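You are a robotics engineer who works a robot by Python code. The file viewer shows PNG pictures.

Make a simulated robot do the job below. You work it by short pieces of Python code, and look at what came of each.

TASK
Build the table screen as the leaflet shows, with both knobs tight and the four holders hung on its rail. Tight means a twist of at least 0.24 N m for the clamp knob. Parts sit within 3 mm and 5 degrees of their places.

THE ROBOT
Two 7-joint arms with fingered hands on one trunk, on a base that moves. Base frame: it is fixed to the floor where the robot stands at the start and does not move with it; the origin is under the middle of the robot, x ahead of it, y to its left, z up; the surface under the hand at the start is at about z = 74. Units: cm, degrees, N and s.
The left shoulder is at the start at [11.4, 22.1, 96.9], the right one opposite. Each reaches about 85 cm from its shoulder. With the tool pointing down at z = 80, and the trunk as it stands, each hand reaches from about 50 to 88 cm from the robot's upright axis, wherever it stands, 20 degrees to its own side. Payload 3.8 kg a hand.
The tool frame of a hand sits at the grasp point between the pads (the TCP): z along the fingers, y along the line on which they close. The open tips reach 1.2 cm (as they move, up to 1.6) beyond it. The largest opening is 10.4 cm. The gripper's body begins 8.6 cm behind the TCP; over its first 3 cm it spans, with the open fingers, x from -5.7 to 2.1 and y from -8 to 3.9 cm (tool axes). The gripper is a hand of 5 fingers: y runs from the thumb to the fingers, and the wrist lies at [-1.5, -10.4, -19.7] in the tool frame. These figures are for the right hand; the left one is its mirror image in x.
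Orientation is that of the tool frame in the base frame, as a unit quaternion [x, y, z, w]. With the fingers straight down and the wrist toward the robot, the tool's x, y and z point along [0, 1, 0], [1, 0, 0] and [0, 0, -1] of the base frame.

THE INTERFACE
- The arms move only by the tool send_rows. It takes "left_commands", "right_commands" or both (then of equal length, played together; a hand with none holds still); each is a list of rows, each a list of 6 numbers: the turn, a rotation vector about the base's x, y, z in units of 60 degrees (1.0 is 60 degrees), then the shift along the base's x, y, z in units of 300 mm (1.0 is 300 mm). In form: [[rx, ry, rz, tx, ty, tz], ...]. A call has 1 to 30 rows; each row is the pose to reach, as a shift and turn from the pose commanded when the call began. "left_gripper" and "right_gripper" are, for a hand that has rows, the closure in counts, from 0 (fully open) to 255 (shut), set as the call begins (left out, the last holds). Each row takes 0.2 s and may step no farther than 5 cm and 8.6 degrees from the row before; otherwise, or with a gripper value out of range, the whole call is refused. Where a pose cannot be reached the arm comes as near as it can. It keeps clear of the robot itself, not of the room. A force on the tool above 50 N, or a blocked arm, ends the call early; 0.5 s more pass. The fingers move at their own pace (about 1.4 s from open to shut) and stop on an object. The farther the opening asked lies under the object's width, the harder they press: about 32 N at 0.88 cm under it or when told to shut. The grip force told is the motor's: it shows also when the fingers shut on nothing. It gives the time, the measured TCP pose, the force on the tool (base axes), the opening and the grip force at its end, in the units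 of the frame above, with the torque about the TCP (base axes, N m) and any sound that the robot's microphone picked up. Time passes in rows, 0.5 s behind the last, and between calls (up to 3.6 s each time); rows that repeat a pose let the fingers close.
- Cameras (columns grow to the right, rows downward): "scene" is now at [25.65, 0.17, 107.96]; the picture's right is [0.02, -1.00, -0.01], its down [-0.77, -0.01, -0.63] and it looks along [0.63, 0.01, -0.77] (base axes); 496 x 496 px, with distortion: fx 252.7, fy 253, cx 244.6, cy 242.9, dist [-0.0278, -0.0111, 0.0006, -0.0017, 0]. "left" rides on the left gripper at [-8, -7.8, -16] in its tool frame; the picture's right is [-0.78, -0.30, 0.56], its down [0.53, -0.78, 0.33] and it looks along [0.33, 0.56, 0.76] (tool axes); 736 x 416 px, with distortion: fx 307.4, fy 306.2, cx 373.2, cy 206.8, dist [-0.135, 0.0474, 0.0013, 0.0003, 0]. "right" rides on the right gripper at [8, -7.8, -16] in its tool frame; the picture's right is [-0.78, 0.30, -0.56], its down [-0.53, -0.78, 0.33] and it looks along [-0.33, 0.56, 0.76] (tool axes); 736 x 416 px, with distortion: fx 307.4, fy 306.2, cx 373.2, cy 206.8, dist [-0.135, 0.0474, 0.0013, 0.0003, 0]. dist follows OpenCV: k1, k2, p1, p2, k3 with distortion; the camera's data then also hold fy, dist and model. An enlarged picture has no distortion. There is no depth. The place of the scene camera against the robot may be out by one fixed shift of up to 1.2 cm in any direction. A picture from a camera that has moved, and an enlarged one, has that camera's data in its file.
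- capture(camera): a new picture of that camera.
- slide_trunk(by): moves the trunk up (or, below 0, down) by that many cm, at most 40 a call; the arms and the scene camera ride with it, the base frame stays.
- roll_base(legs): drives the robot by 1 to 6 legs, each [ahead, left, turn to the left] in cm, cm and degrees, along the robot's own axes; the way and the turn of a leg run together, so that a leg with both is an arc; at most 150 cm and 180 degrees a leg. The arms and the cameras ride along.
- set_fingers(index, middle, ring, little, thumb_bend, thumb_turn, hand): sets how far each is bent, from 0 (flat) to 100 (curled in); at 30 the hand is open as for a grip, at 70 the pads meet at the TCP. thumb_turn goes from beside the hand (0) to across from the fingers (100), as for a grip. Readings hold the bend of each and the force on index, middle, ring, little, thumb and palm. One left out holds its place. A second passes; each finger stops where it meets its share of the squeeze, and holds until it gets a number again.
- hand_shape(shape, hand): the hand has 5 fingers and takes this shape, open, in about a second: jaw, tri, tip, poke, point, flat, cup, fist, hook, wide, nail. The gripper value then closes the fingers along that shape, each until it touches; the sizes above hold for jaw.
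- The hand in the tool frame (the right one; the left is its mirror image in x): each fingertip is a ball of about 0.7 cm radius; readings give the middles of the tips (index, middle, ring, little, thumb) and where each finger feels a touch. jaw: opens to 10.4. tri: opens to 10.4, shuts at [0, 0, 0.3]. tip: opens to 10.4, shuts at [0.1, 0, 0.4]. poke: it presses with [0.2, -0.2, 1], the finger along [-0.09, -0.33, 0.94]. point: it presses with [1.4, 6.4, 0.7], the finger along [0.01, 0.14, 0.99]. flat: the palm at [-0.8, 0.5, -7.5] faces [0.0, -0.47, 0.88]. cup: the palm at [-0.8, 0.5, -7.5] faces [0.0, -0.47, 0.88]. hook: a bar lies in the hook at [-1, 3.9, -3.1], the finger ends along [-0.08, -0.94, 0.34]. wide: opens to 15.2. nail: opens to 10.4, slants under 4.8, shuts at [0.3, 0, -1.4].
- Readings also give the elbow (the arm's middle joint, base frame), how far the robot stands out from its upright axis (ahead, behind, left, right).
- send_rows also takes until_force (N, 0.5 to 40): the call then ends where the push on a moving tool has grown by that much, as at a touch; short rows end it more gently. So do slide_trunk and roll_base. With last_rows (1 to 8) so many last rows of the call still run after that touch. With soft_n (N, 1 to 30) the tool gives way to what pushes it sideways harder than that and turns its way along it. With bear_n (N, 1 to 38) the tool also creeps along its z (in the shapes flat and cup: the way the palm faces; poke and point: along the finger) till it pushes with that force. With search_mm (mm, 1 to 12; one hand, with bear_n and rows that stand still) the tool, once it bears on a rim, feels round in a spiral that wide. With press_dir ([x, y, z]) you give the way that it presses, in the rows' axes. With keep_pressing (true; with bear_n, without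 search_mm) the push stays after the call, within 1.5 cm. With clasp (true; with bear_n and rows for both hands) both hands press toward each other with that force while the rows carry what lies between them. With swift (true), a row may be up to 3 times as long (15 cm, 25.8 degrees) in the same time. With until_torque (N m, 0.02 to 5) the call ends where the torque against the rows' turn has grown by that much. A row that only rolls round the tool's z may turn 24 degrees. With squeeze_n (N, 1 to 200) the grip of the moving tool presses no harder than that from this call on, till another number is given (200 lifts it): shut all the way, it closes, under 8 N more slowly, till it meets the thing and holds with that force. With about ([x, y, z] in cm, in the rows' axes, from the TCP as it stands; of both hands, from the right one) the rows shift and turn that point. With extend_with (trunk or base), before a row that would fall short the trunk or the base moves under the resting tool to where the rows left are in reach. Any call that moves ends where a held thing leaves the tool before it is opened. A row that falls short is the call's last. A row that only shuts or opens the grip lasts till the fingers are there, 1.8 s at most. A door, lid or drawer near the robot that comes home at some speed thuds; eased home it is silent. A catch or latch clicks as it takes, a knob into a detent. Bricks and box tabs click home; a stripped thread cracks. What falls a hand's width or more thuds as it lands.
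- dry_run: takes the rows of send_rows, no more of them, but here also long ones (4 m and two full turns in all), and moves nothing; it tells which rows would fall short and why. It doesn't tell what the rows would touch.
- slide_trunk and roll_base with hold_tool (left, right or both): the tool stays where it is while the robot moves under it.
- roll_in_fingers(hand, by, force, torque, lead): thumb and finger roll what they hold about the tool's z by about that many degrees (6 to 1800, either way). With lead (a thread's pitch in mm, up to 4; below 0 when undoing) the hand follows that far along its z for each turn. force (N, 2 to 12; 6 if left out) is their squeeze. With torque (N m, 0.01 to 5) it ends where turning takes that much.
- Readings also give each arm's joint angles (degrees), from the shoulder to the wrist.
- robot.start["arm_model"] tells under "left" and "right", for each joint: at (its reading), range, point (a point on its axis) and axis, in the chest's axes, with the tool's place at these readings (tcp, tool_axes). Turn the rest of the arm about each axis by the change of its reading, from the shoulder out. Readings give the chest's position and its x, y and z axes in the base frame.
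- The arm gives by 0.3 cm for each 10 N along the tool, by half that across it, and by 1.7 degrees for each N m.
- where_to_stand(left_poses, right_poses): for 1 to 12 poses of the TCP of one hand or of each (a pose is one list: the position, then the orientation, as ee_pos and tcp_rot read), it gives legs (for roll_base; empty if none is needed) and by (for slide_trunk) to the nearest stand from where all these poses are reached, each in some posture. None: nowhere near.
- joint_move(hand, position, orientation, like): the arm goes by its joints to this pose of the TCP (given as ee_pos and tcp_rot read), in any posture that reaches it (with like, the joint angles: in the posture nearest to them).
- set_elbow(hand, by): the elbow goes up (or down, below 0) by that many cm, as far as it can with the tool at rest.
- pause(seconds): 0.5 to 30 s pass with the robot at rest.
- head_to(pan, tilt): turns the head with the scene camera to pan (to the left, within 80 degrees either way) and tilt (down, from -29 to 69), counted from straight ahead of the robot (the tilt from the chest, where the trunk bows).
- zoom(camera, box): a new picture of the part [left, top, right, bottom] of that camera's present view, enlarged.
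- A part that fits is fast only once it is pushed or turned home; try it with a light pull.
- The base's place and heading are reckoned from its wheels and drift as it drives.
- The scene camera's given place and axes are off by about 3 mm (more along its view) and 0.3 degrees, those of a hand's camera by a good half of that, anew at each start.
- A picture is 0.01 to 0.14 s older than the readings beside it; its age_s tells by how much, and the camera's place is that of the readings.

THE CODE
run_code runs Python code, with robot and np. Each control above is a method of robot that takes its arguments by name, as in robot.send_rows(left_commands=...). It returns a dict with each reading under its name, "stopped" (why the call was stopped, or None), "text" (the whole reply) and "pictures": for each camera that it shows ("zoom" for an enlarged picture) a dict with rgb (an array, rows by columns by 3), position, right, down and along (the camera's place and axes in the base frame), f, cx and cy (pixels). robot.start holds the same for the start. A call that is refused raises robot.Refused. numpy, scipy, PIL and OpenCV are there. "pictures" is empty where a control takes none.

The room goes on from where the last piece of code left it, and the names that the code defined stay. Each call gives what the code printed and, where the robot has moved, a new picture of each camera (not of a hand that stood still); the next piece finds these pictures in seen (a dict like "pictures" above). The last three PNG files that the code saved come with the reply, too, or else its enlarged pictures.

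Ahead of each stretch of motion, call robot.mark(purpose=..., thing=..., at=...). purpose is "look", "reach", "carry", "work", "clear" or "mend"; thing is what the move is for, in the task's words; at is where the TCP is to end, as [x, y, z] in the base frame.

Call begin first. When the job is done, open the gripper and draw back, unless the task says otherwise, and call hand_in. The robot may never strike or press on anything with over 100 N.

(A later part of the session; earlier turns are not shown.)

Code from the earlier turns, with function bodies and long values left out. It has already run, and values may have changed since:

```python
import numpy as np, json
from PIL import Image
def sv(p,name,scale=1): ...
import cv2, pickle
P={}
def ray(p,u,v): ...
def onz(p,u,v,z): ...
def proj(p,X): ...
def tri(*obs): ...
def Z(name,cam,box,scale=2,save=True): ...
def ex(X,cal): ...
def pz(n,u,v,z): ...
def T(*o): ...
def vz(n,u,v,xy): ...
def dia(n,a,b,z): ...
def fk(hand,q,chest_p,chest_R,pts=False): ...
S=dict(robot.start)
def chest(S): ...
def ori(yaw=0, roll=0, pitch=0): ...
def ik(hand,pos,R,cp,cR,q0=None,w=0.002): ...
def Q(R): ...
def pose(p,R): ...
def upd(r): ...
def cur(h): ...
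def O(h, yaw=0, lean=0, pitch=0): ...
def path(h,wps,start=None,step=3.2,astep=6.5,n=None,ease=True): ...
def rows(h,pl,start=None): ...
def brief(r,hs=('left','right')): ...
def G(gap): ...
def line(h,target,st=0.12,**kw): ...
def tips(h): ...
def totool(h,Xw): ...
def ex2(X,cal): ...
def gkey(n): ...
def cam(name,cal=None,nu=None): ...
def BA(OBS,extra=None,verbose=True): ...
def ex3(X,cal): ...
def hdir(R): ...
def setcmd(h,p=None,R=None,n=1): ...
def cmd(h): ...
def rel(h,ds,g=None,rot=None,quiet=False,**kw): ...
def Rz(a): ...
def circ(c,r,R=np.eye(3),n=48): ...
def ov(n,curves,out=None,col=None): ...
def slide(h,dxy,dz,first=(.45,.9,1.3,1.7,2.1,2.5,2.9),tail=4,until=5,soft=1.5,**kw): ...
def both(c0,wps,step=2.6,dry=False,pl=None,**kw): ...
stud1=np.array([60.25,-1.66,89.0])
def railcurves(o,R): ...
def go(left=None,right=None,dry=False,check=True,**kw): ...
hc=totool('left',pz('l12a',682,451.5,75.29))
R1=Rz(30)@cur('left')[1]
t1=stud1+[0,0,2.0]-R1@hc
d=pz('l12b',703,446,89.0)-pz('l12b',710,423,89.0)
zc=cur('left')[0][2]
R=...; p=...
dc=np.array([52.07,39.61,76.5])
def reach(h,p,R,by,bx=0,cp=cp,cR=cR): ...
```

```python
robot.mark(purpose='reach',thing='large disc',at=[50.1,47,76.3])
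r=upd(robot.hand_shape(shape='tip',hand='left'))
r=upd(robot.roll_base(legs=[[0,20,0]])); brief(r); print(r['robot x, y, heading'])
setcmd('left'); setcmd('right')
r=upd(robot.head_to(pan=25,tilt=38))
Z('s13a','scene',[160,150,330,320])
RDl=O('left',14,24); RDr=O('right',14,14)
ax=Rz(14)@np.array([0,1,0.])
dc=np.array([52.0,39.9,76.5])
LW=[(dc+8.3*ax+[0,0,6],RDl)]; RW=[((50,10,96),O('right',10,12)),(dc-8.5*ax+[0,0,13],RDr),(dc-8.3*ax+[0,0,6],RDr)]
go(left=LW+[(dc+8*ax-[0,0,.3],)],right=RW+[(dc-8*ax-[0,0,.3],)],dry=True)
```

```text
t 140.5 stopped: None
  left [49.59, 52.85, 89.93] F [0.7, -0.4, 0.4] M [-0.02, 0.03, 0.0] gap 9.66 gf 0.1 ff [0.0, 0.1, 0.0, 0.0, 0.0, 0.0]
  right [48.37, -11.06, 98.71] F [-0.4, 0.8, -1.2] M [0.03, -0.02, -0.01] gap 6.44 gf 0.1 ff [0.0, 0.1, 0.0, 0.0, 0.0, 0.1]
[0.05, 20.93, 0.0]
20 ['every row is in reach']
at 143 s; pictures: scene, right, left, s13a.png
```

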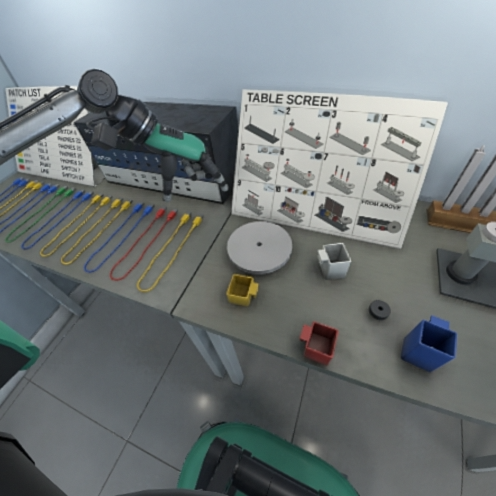

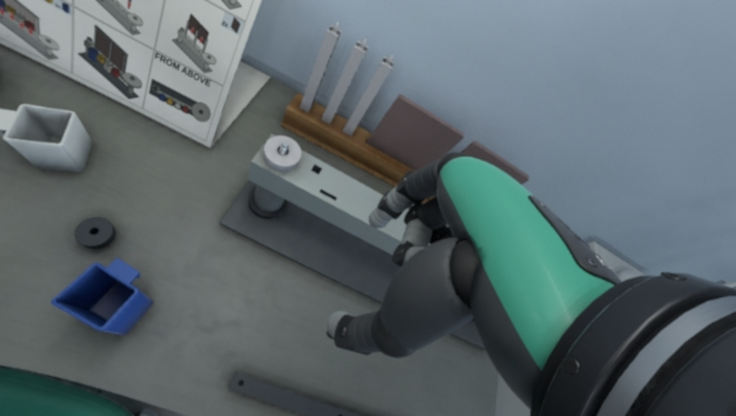

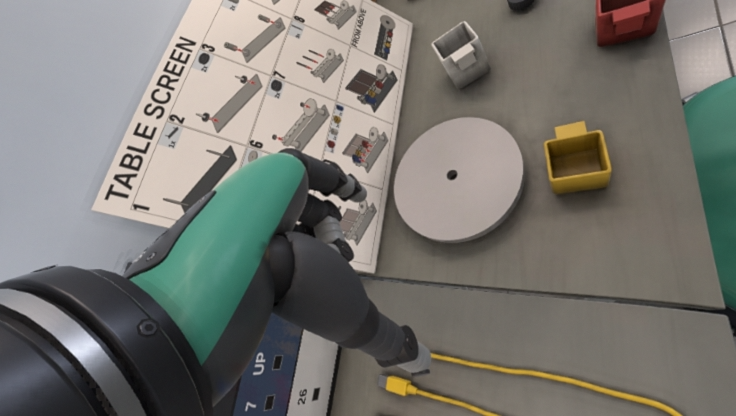

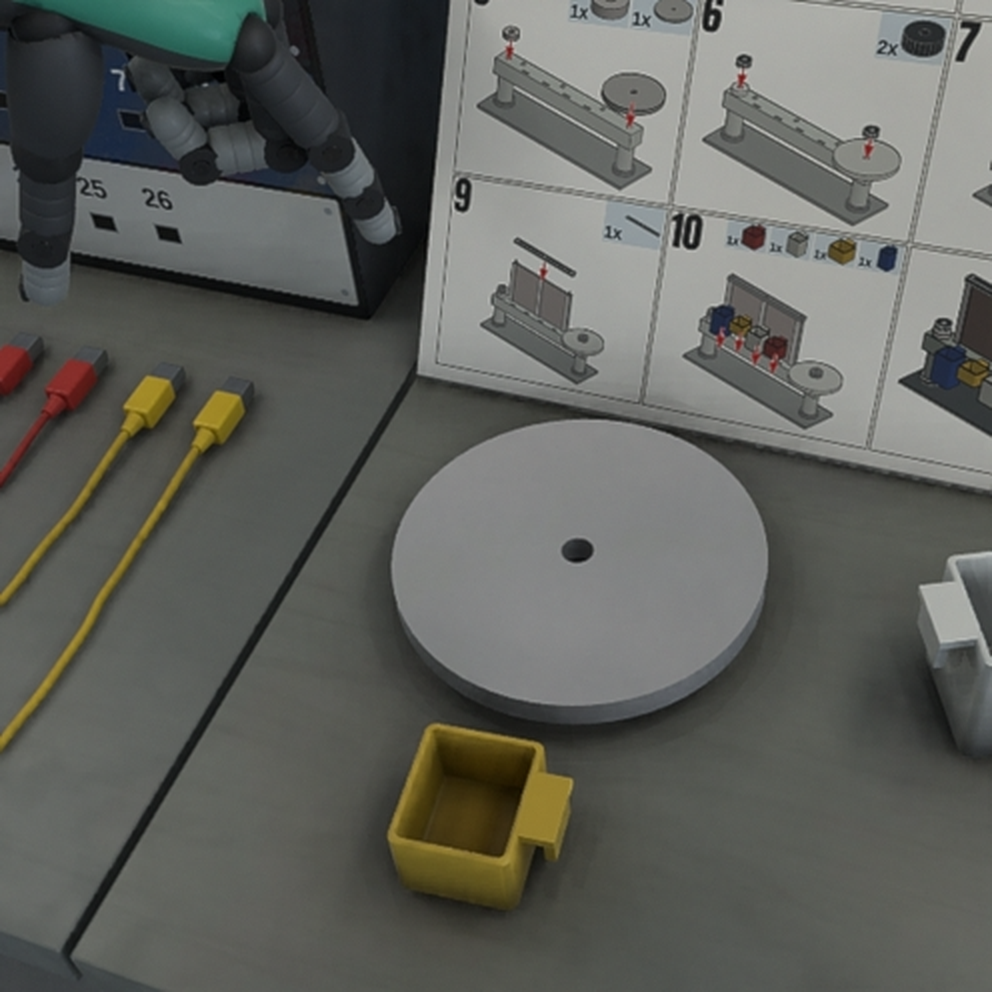

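```python
Z('l14a','left',[380,90,640,270],save=False); Z('l14b','left',[410,0,690,110],save=False); Z('r9a','right',[0,90,200,350],save=False); Z('s13b','scene',[280,225,470,385],save=False)
P['l14']=seen['left']
dcs=pz('s13a',577,550,76.5); dcl=pz('l14',452,175,76.5); print(dcs,dcl)
dc=(dcs+dcl)/2
LW=[(dc+8.3*ax+[0,0,4],RDl)]; RW=[((50,10,96),O('right',10,12)),(dc-8.5*ax+[0,0,13],RDr),(dc-8.3*ax+[0,0,4],RDr)]
r=go(left=LW,right=RW,lg=G(6),rg=G(6))
print(S['left_fingertips'],S['right_fingertips'])
Z('l15a','left',[330,130,620,400]); Z('r10a','right',[130,130,420,400])
```

```text
[51.865 40.599 76.5  ] [51.72  40.626 76.5  ]
t 149.7 stopped: None
  left [49.84, 48.52, 80.64] F [-0.1, 0.2, 0.6] M [0.05, 0.01, 0.0] gap 6.17 gf 0.0 ff [0.0, 0.1, 0.0, 0.0, 0.0, 0.0]
  right [53.75, 32.44, 80.49] F [-0.2, 0.1, -0.7] M [-0.01, 0.01, -0.01] gap 6.01 gf 0.1 ff [0.0, 0.0, 0.1, 0.0, 0.0, 0.0]
   > left joints allow a turn about the tool's z of: [20.0, -130.0]
   > right joints allow a turn about the tool's z of: [100.0, -120.0]
  err left [ 0.056 -0.146  0.14 ] 0.32 q [42.8, 86.3, -50.0, 122.8, 51.8, -37.9, 73.4]
  err right [-0.05  -0.119 -0.01 ] 0.36 q [67.8, 14.1, -68.4, 93.4, 33.1, -70.7, 61.8]
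[[-0.02, 3.69, 0.34], [0.99, -0.33, -4.74], [2.49, -0.67, -5.55], [3.55, -0.9, -6.13], [-0.01, -3.82, 0.32]] [[0.02, 3.55, 0.39], [-0.88, -0.44, -4.69], [-2.49, -0.64, -5.48], [-3.57, -0.78, -6.18], [-0.03, -3.82, 0.3]]
at 150 s; pictures: scene, right, left, l15a.png, r10a.png
```

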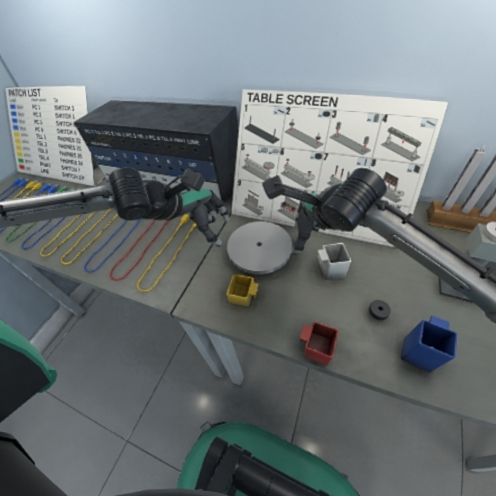

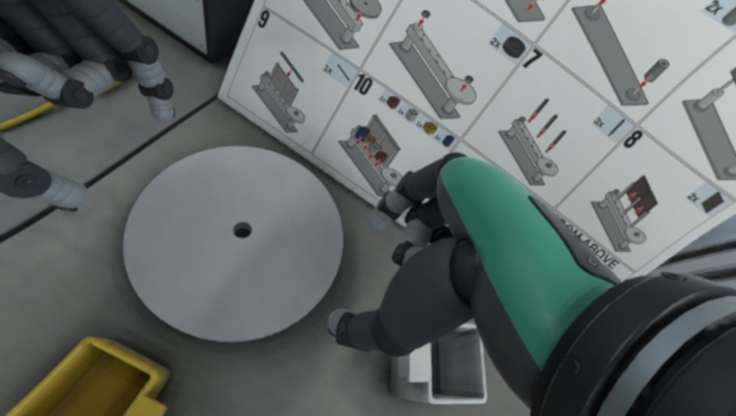

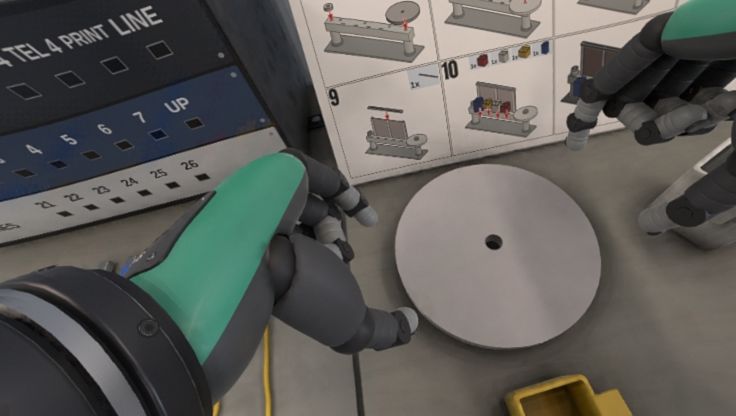

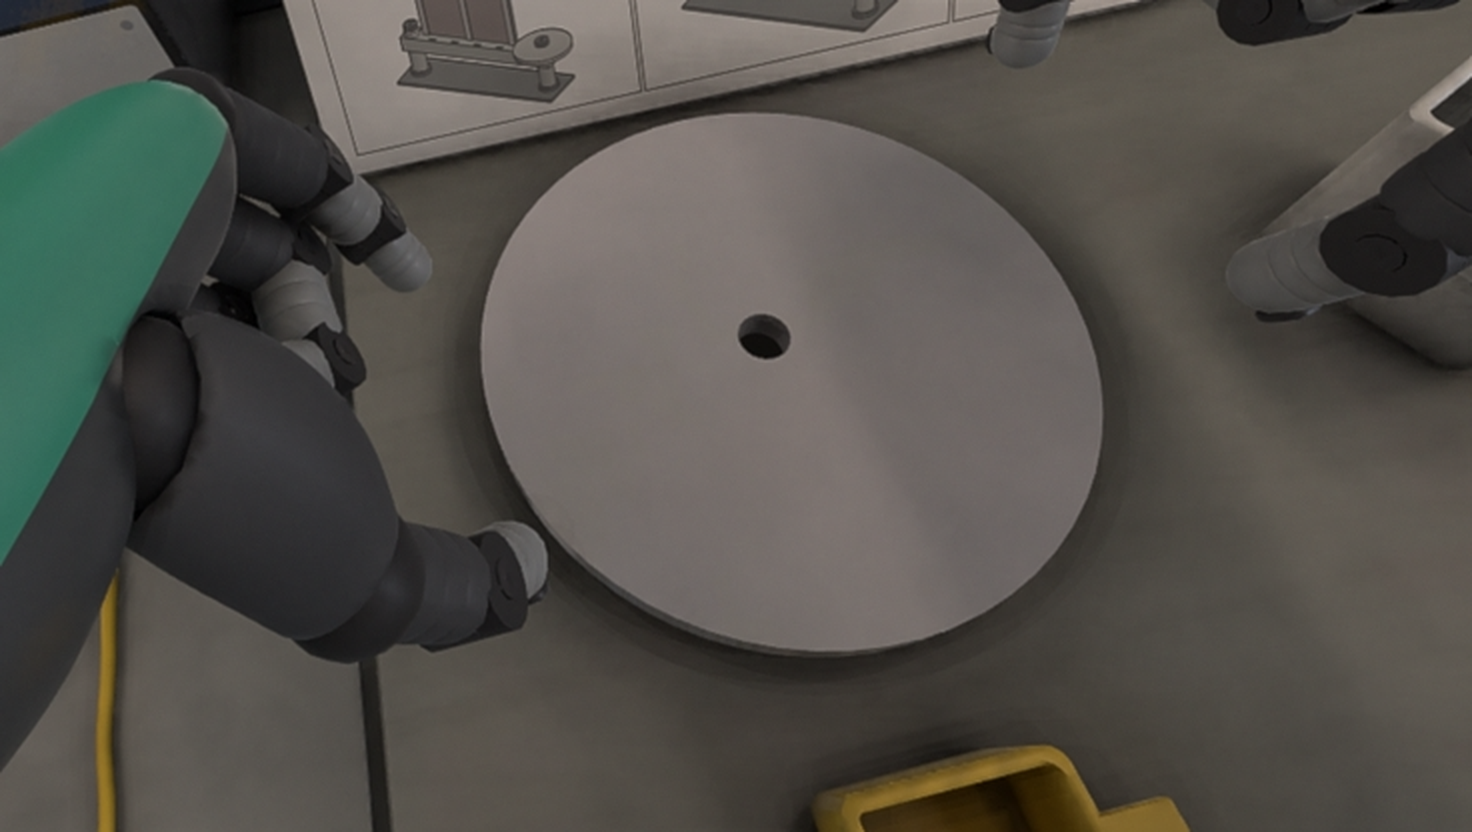

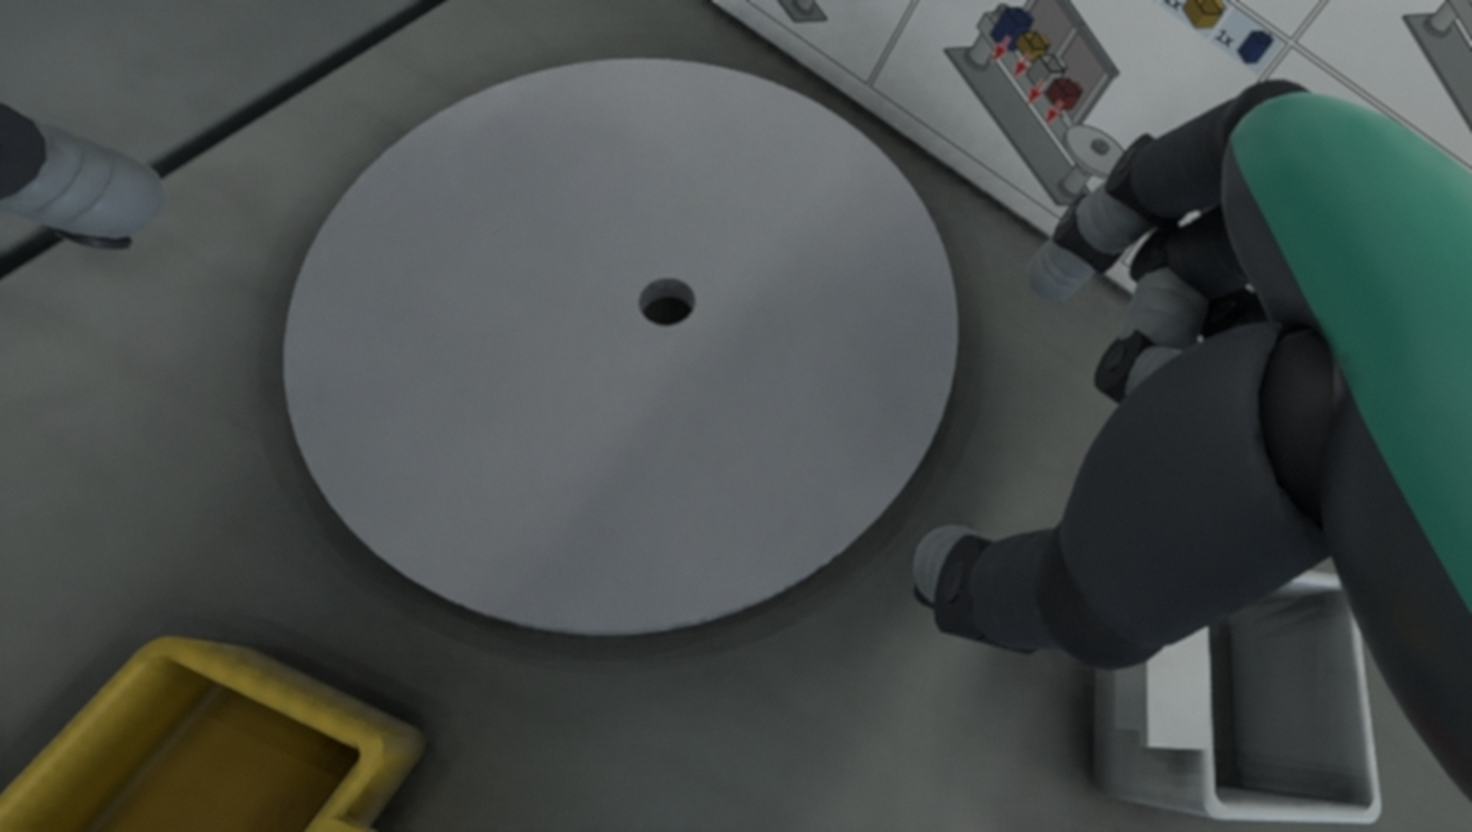

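```python
dc,res_=T(('l15a',764,336.5),('r10a',667,301.5),('s13a',577,550)); print(dc,res_)
dc[2]=76.5
fx=Rz(14)@np.array([1.,0,0])
r=go(left=[(dc+8.0*ax+.08*fx+[0,0,1],RDl),(dc+7.6*ax+.08*fx-[0,0,.32],RDl)],right=[(dc-8.0*ax+.12*fx+[0,0,1],RDr),(dc-7.55*ax+.12*fx-[0,0,.3],RDr)],step=1.2,until_force=4)
print(tips('left')[[0,4]],tips('right')[[0,4]])
if not r['stopped']:
    r=upd(robot.send_rows(left_commands=[[0]*6]*6,right_commands=[[0]*6]*6,clasp=True,bear_n=9)); brief(r)
    setcmd('left'); setcmd('right')
    print(tips('left')[[0,4]],tips('right')[[0,4]])
Z('l15b','left',[330,130,620,400]); Z('r10b','right',[130,130,420,400])
```

```text
[51.811 40.531 76.518] [0.08, 0.08, 0.06]
t 152.0 stopped: None
  left [50.03, 47.91, 76.2] F [0.5, 0.9, -0.2] M [0.01, 0.01, 0.01] gap 6.17 gf 0.1 ff [0.0, 0.0, 0.0, 0.0, 0.0, 0.0]
  right [53.73, 33.33, 76.19] F [-0.2, 0.2, -0.3] M [-0.02, 0.01, -0.02] gap 6.01 gf 0.0 ff [0.0, 0.0, 0.1, 0.0, 0.1, 0.0]
   > left joints allow a turn about the tool's z of: [20.0, -130.0]
   > right joints allow a turn about the tool's z of: [90.0, -110.0]
  err left [-0.02  -0.014  0.02 ] 0.25 q [39.5, 81.1, -52.0, 119.0, 43.7, -35.9, 76.4]
  err right [-0.024  0.096 -0.01 ] 0.0 q [64.6, 12.1, -70.6, 88.8, 29.0, -66.3, 62.4]
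[[53.645 48.661 75.886]
 [46.359 46.84  75.924]] [[57.147 34.299 75.816]
 [50.013 32.448 75.892]]
t 153.7 stopped: None
  left [50.36, 47.26, 76.22] F [-1.7, 8.9, 1.3] M [0.0, 0.03, 0.03] gap 5.7 gf 2.5 ff [5.6, 0.0, 0.0, 0.0, 4.8, 0.0]
  right [53.61, 33.97, 76.21] F [0.8, -9.4, 0.0] M [-0.03, -0.04, -0.03] gap 5.23 gf 3.1 ff [5.2, 0.0, 0.0, 0.0, 4.8, 0.0]
   > left_mean force: [-1.12, 5.15, 0.11]
   > left_touch: [[-0.3, 3.35, 0.47], -, -, -, [0.0, -3.29, 0.48]]
   > right_mean force: [1.62, -5.05, 0.38]
   > right_touch: [[0.33, 3.14, 0.57], -, -, -, [0.01, -2.96, 0.47]]
   > left joints allow a turn about the tool's z of: [20.0, -130.0]
   > right joints allow a turn about the tool's z of: [80.0, -110.0]
[[53.855 48.125 75.769]
 [46.832 46.651 75.838]] [[56.894 34.806 75.797]
 [50.521 32.831 75.82 ]]
at 154 s; pictures: scene, right, left, l15b.png, r10b.png
```

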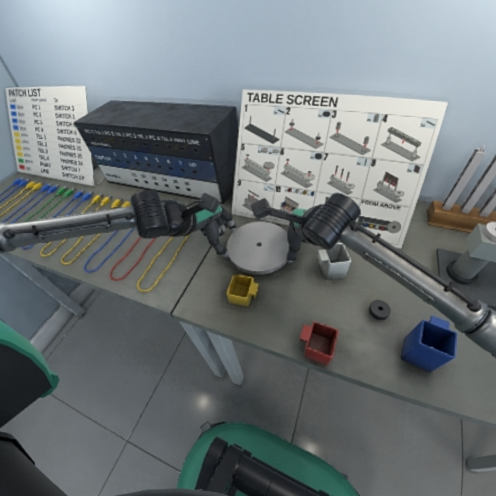

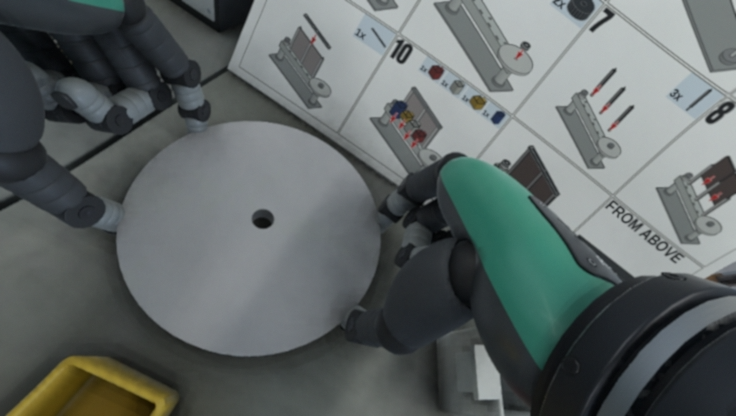

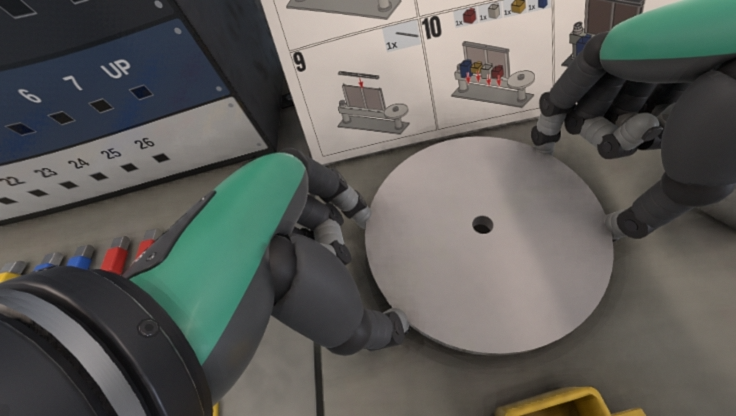

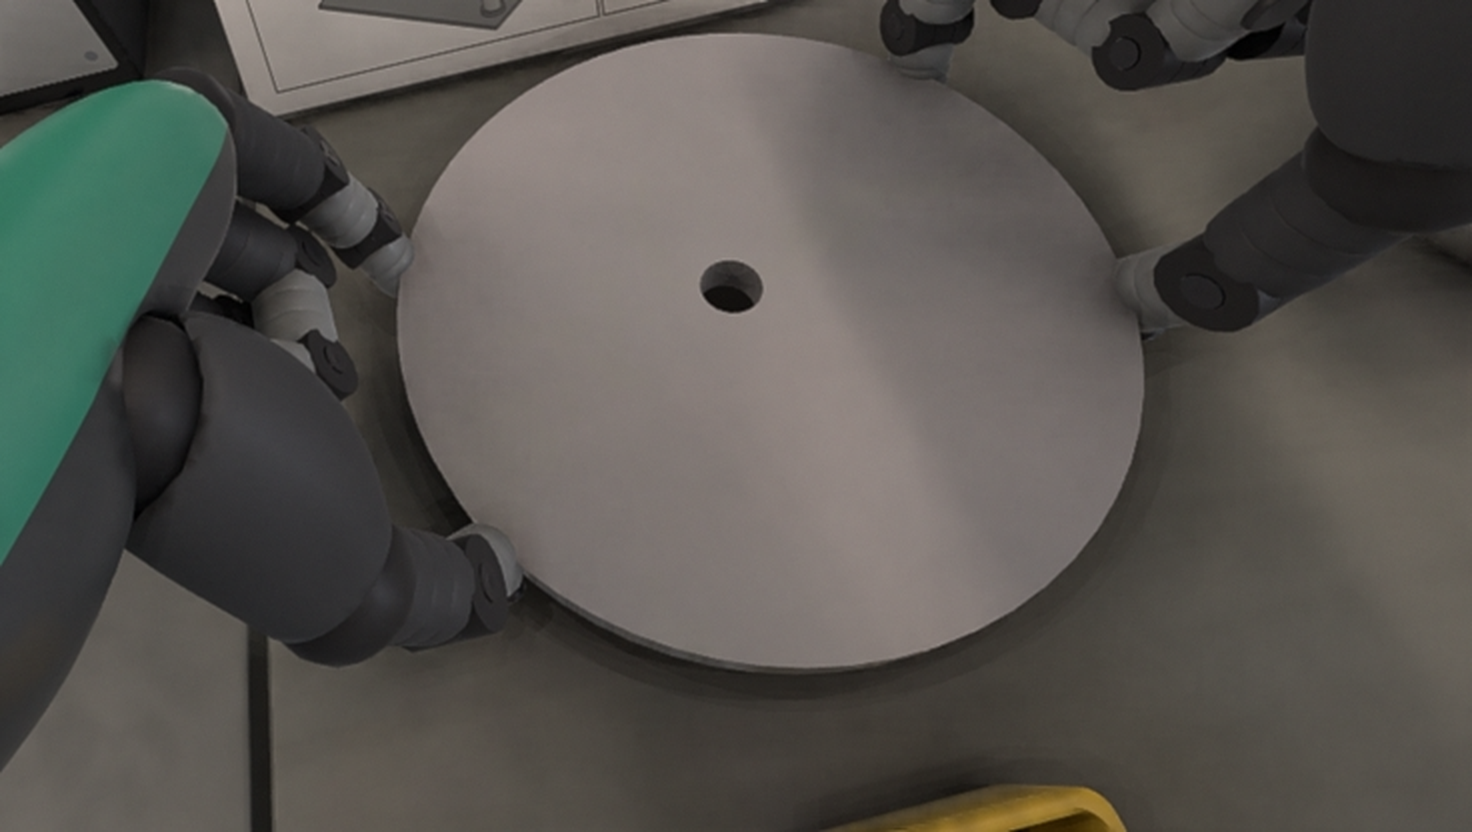

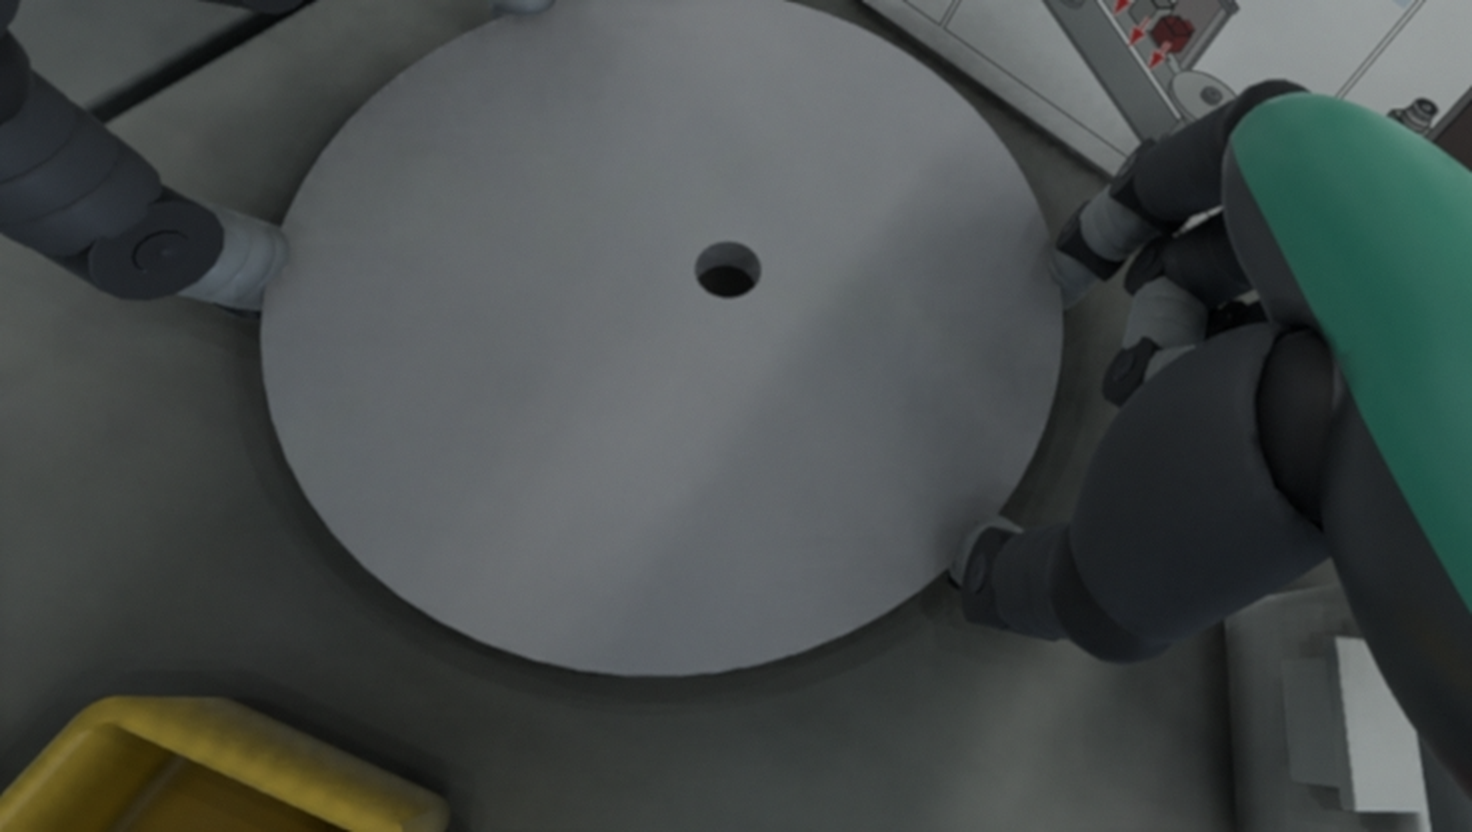

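```python
robot.mark(purpose='carry',thing='large disc',at=[61.4,-32.5,87.6])
dc=T(('l15b',731,286.5),('r10b',728,269.5))[0]; print(dc)
dl=totool('left',dc); dr=totool('right',dc)
def claspmove(wps,step=2.5,ease=True,bear=10,**kw):
    c=(cur('left')[0]+cur('left')[1]@dl+cur('right')[0]+cur('right')[1]@dr)/2
    pl=path('left',[(c+np.array(d,float),Rz(a)) for d,a in wps],start=(c,np.eye(3)),step=step,ease=ease)
    rw=rows('left',pl,(c,np.eye(3)))
    r=upd(robot.send_rows(left_commands=rw,right_commands=rw,clasp=True,bear_n=bear,about=[float(v) for v in c-cur('right')[0]],**kw)); brief(r)
    setcmd('left'); setcmd('right'); return r
r=claspmove([((0,0,2.5),0)],step=.8)
Z('l15c','left',[330,130,620,400]); Z('r10c','right',[130,130,420,400],save=False)
```

```text
[51.891 40.52  76.349]
t 155.4 stopped: None
  left [50.33, 46.97, 78.64] F [-3.0, 10.8, -0.3] M [0.04, 0.03, 0.02] gap 6.14 gf 1.7 ff [5.8, 0.0, 0.0, 0.0, 5.1, 0.1]
  right [53.66, 34.24, 78.5] F [2.4, -10.5, -0.3] M [-0.09, -0.02, -0.07] gap 5.62 gf 11.4 ff [7.3, 0.1, 0.0, 0.1, 7.6, 0.1]
   > left_touch: [[-0.22, 3.62, 0.44], -, -, -, [0.11, -3.6, 0.48]]
   > right_touch: [[0.19, 3.27, 0.45], -, -, -, [-0.16, -3.21, 0.4]]
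   > left joints allow a turn about the tool's z of: [20.0, -130.0]
   > right joints allow a turn about the tool's z of: [80.0, -110.0]
at 155 s; pictures: scene, right, left, l15c.png
```

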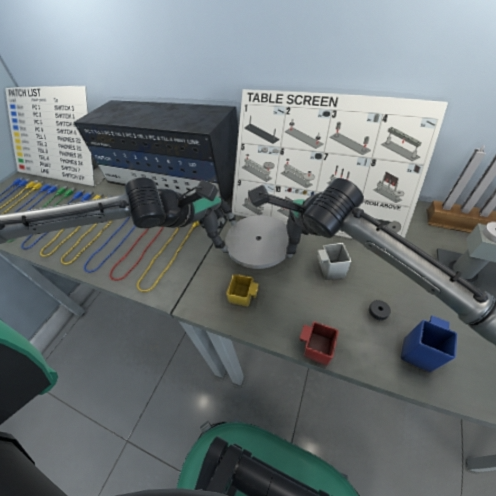

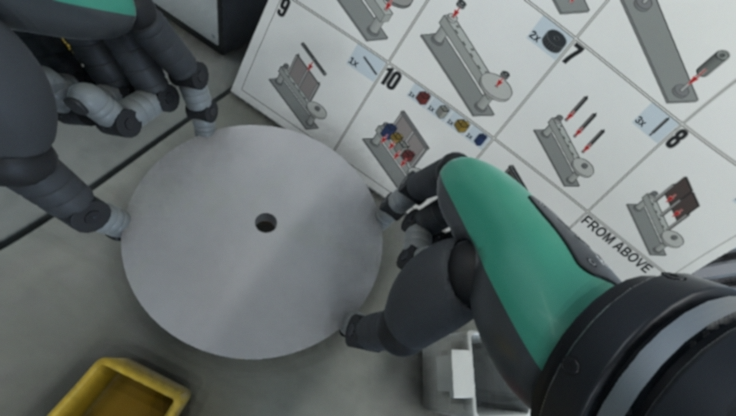

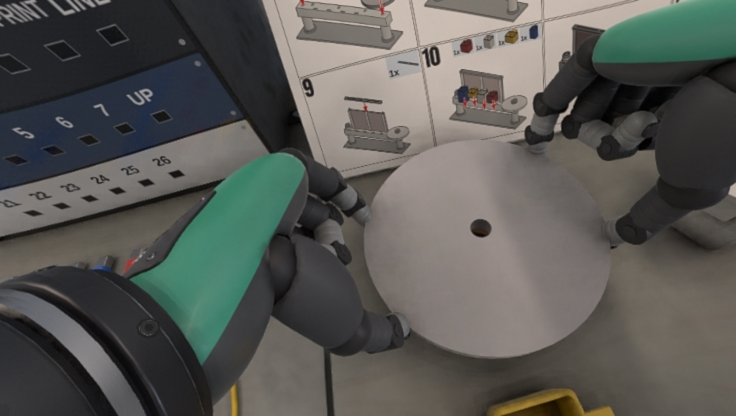

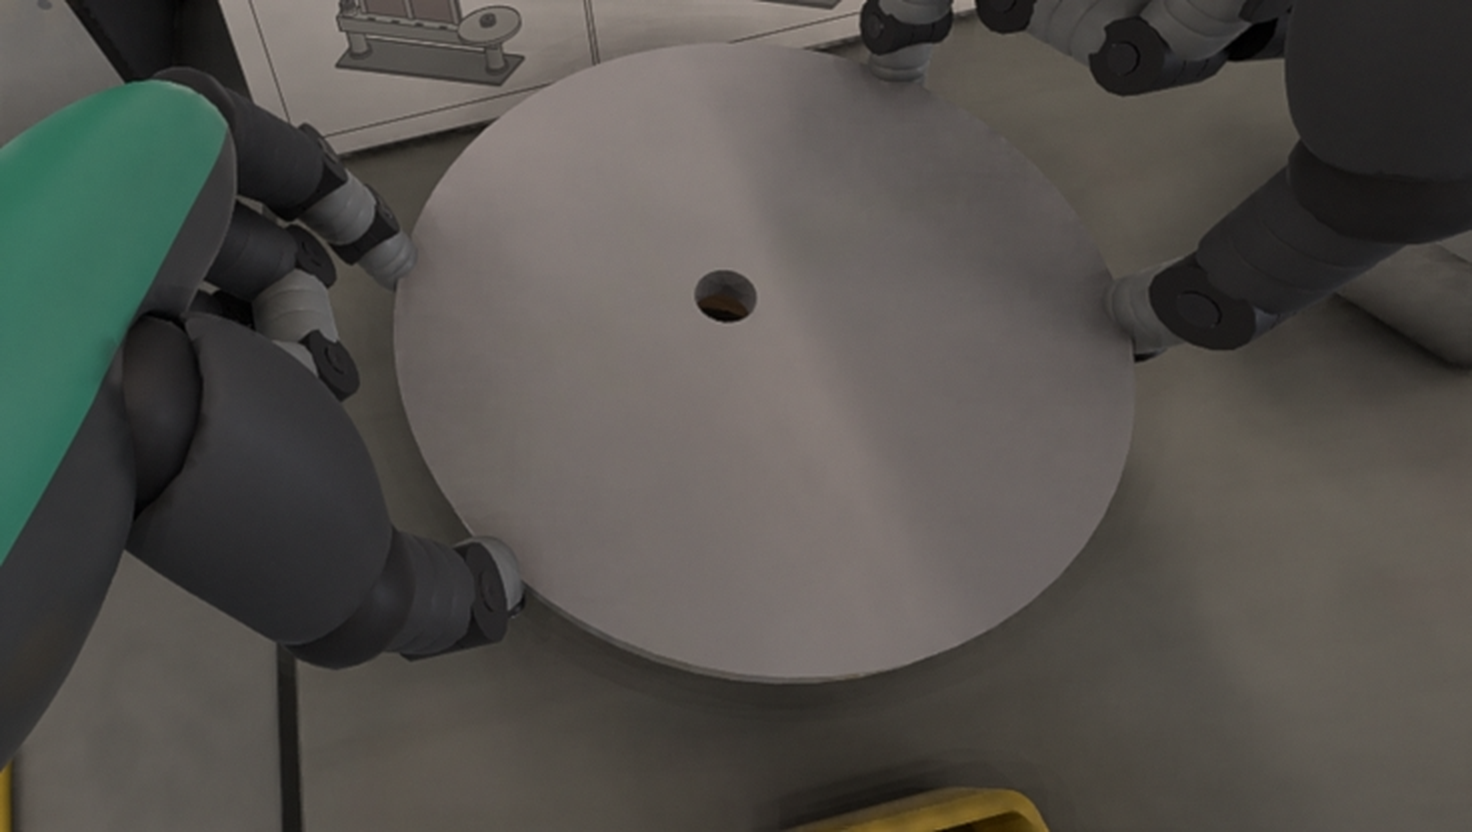

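```python
def blob(n,u,v,rad,dark=True,frac=.5):
    g=np.asarray(P[n]['rgb']).astype(float).mean(2); u0,v0=int(u),int(v); a=g[v0-rad:v0+rad+1,u0-rad:u0+rad+1]
    yy,xx=np.mgrid[-rad:rad+1,-rad:rad+1]; rr=np.hypot(xx,yy); bg=np.median(a[(rr>rad*.85)&(rr<=rad)])
    m=((np.abs(a-bg)>frac*bg)&(rr<rad*.85)).astype('uint8')
    cs,_=cv2.findContours(m,cv2.RETR_EXTERNAL,cv2.CHAIN_APPROX_NONE); c=cv2.convexHull(max(cs,key=cv2.contourArea))
    (x,y),ax_,an=cv2.fitEllipse(c); return x+u0-rad,y+v0-rad
def hole():
    pl,Rl=cur('left'); pr,Rr=cur('right'); c=(pl+Rl@dl+pr+Rr@dr)/2
    Z('lh','left',[440,185,520,265],save=False); Z('rh','right',[225,180,305,260],save=False)
    a=blob('lh',*proj(cam('lh'),c)[0],190,frac=.13); b=blob('rh',*proj(cam('rh'),c)[0],190,frac=.13)
    Xh,rs=T(('lh',)+a,('rh',)+b); print('hole',Xh,rs,'rel. tips z',Xh[2]-np.mean([tips(h)[[0,4],2] for h in ('left','right')])); return Xh
hole()
r=claspmove([((0,0,5),0),((-2,-2,13.5),-8)],step=2.2,bear=9)
hole()
```

```text
hole [51.796 40.478 78.456] [0.04, 0.04] rel. tips z 0.29097299295108314
t 157.7 stopped: None
  left [49.24, 45.2, 92.21] F [-0.1, 8.9, 0.0] M [0.03, 0.01, -0.03] gap 5.91 gf 0.9 ff [4.5, 0.0, 0.1, 0.1, 5.1, 0.0]
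  right [50.7, 31.91, 91.97] F [-0.2, -9.2, -1.7] M [-0.01, -0.05, 0.06] gap 5.16 gf 0.6 ff [3.8, 0.1, 0.0, 0.0, 5.9, 0.0]
   > left_touch: [[-0.19, 3.51, 0.5], -, -, -, [0.08, -3.48, 0.42]]
   > right_touch: [[0.27, 3.08, 0.49], -, -, -, [-0.27, -3.08, 0.43]]
   > left joints allow a turn about the tool's z of: [210.0, -130.0]
   > right joints allow a turn about the tool's z of: [120.0, -170.0]
hole [49.526 38.512 92.132] [0.04, 0.04] rel. tips z 0.451559685657557
at 158 s; pictures: scene, right, left, 252_zoom.png, 254_zoom.png, 255_zoom.png
```

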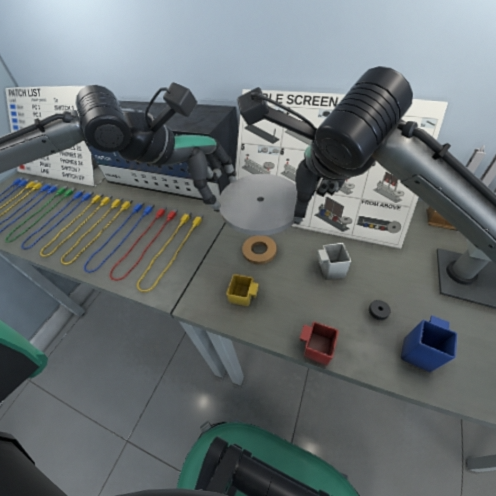

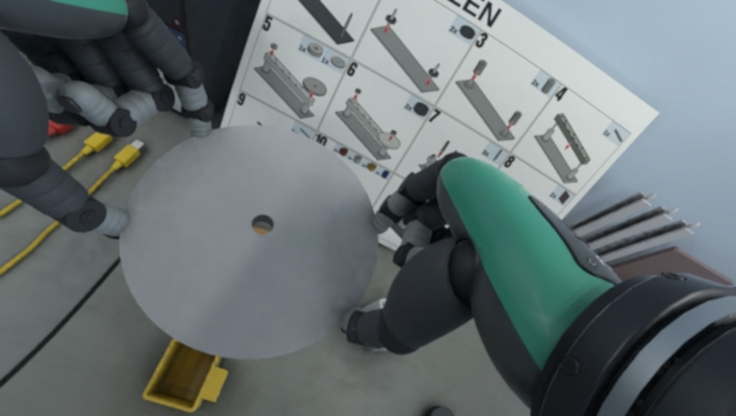

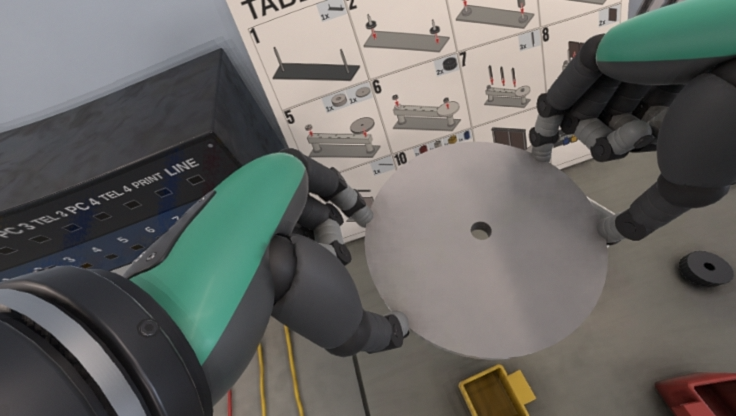

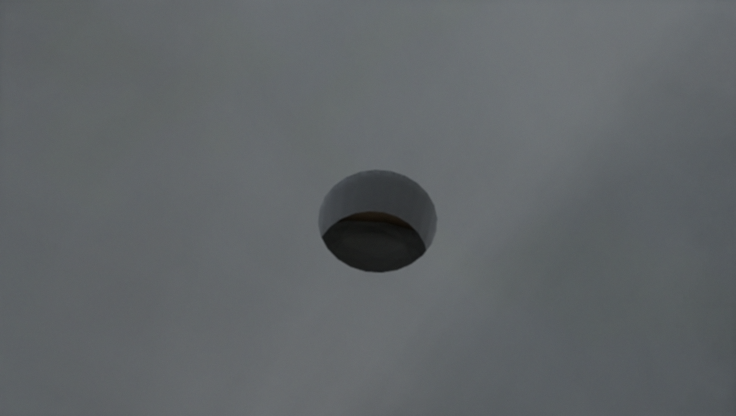

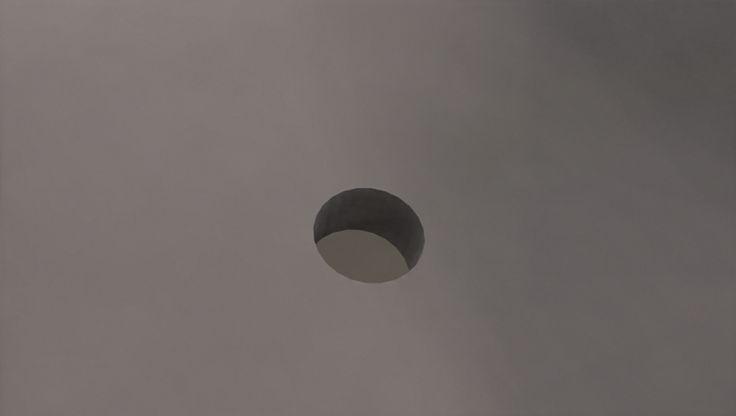

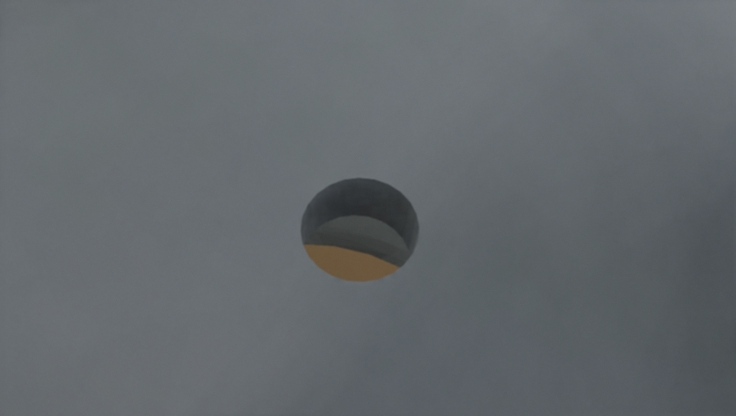

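```python
r=upd(robot.roll_base(legs=[[0,-42,0]])); brief(r); print(r['robot x, y, heading'])
setcmd('left'); setcmd('right')
r=upd(robot.head_to(pan=-8,tilt=30))
hole()
Z('s14a','scene',[240,170,380,310]); P['s14']=robot.capture(camera='scene')['pictures']['scene']; sv(P['s14'],'s14.png',2)
```

```text
t 160.9 stopped: None
  left [49.12, 2.93, 92.23] F [0.0, 9.7, 0.4] M [0.05, 0.0, -0.06] gap 5.93 gf 0.5 ff [4.3, 0.0, 0.0, 0.0, 4.6, 0.0]
  right [50.73, -10.4, 92.02] F [0.8, -8.7, -1.5] M [-0.05, 0.03, 0.01] gap 5.16 gf 0.4 ff [4.0, 0.0, 0.1, 0.0, 5.2, 0.0]
   > left_touch: [[-0.2, 3.54, 0.52], -, -, -, [0.05, -3.42, 0.37]]
   > right_touch: [[0.25, 3.11, 0.48], -, -, -, [-0.17, -3.15, 0.37]]
[0.34, -22.67, 1.0]
hole [49.561 -3.832 91.986] [0.02, 0.02] rel. tips z 0.31380127663825874
at 162 s; pictures: scene, right, left, s14a.png, s14.png
```

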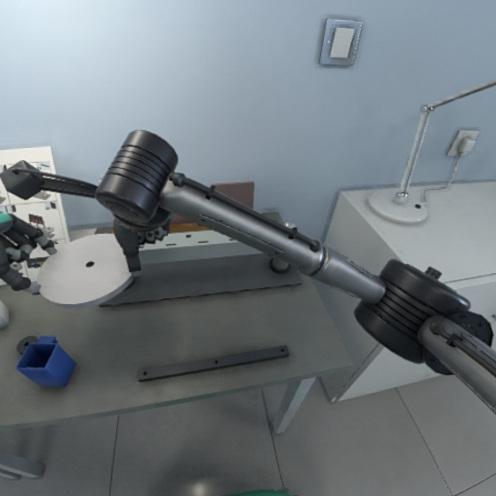

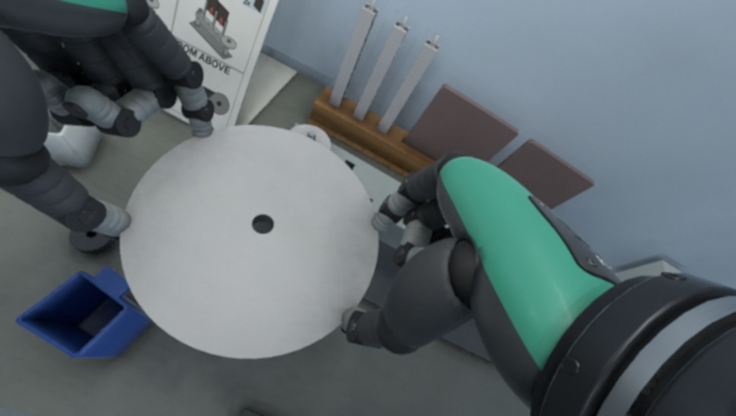

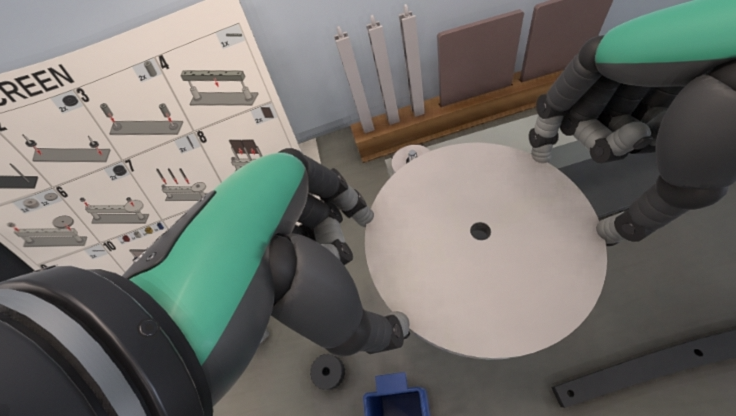

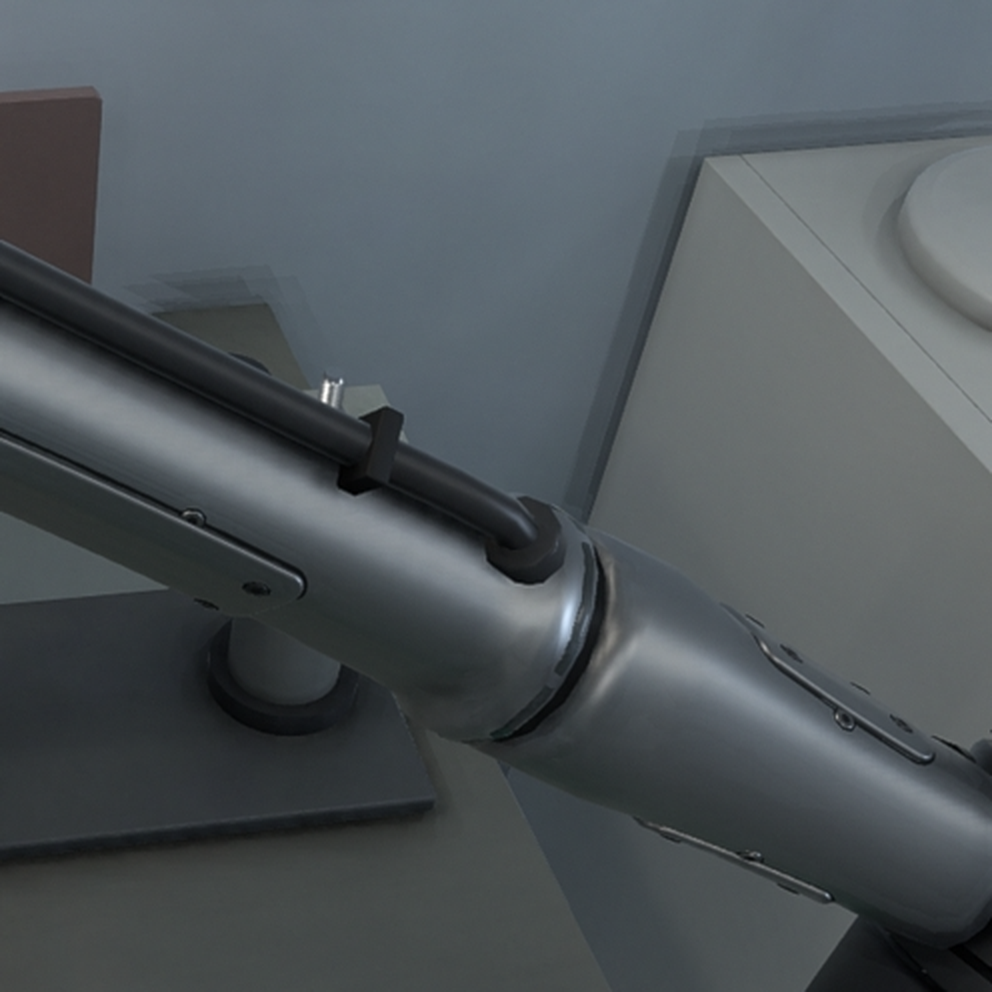

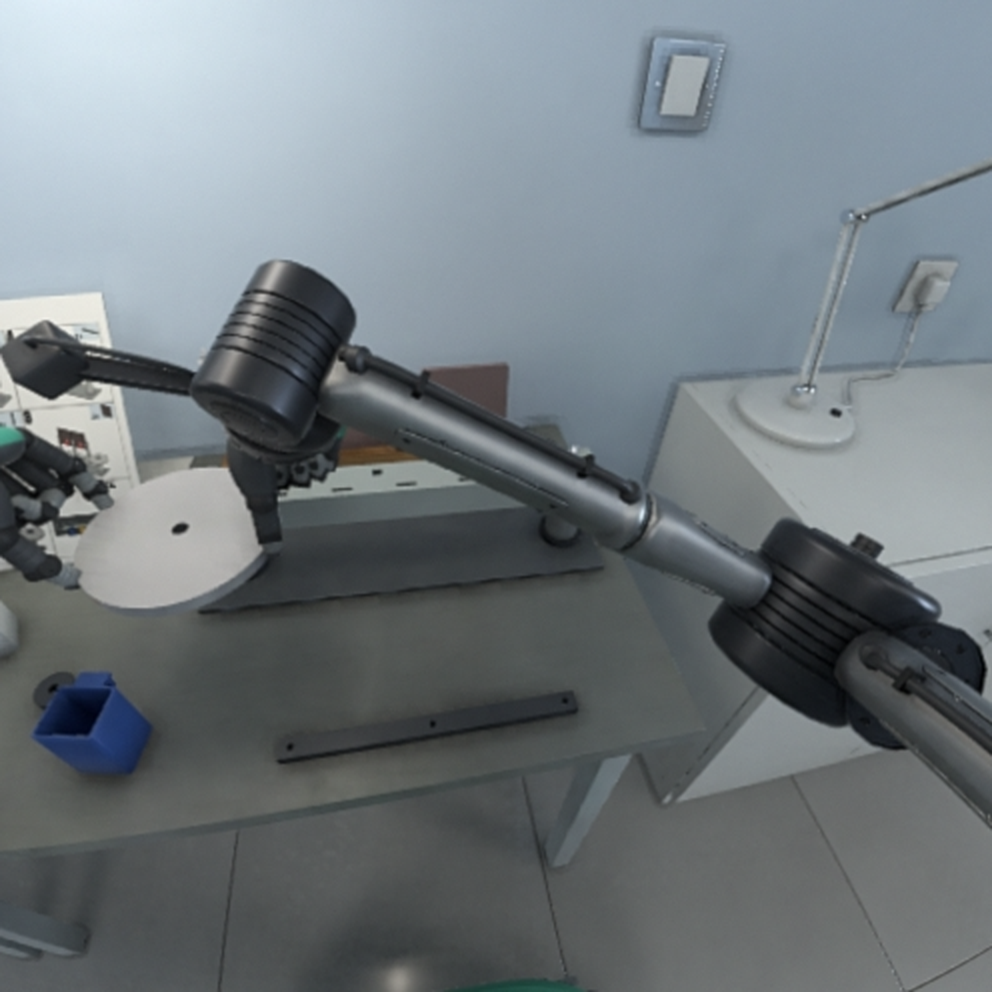

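```python
Z('s14b','scene',[130,290,300,420]); Z('l16a','left',[320,0,460,180],save=False); Z('r11a','right',[290,0,460,150],save=False)
def pts_new(l): return [pz(*a) for a in l]
print(pz('s14a',333,377,89.0))
for n in ('l16a','r11a'): Image.fromarray(P[n]['rgb']).save(n+'.png')
```

```text
[ 61.56  -39.552  89.   ]
at 162 s; pictures: s14b.png, l16a.png, r11a.png
```

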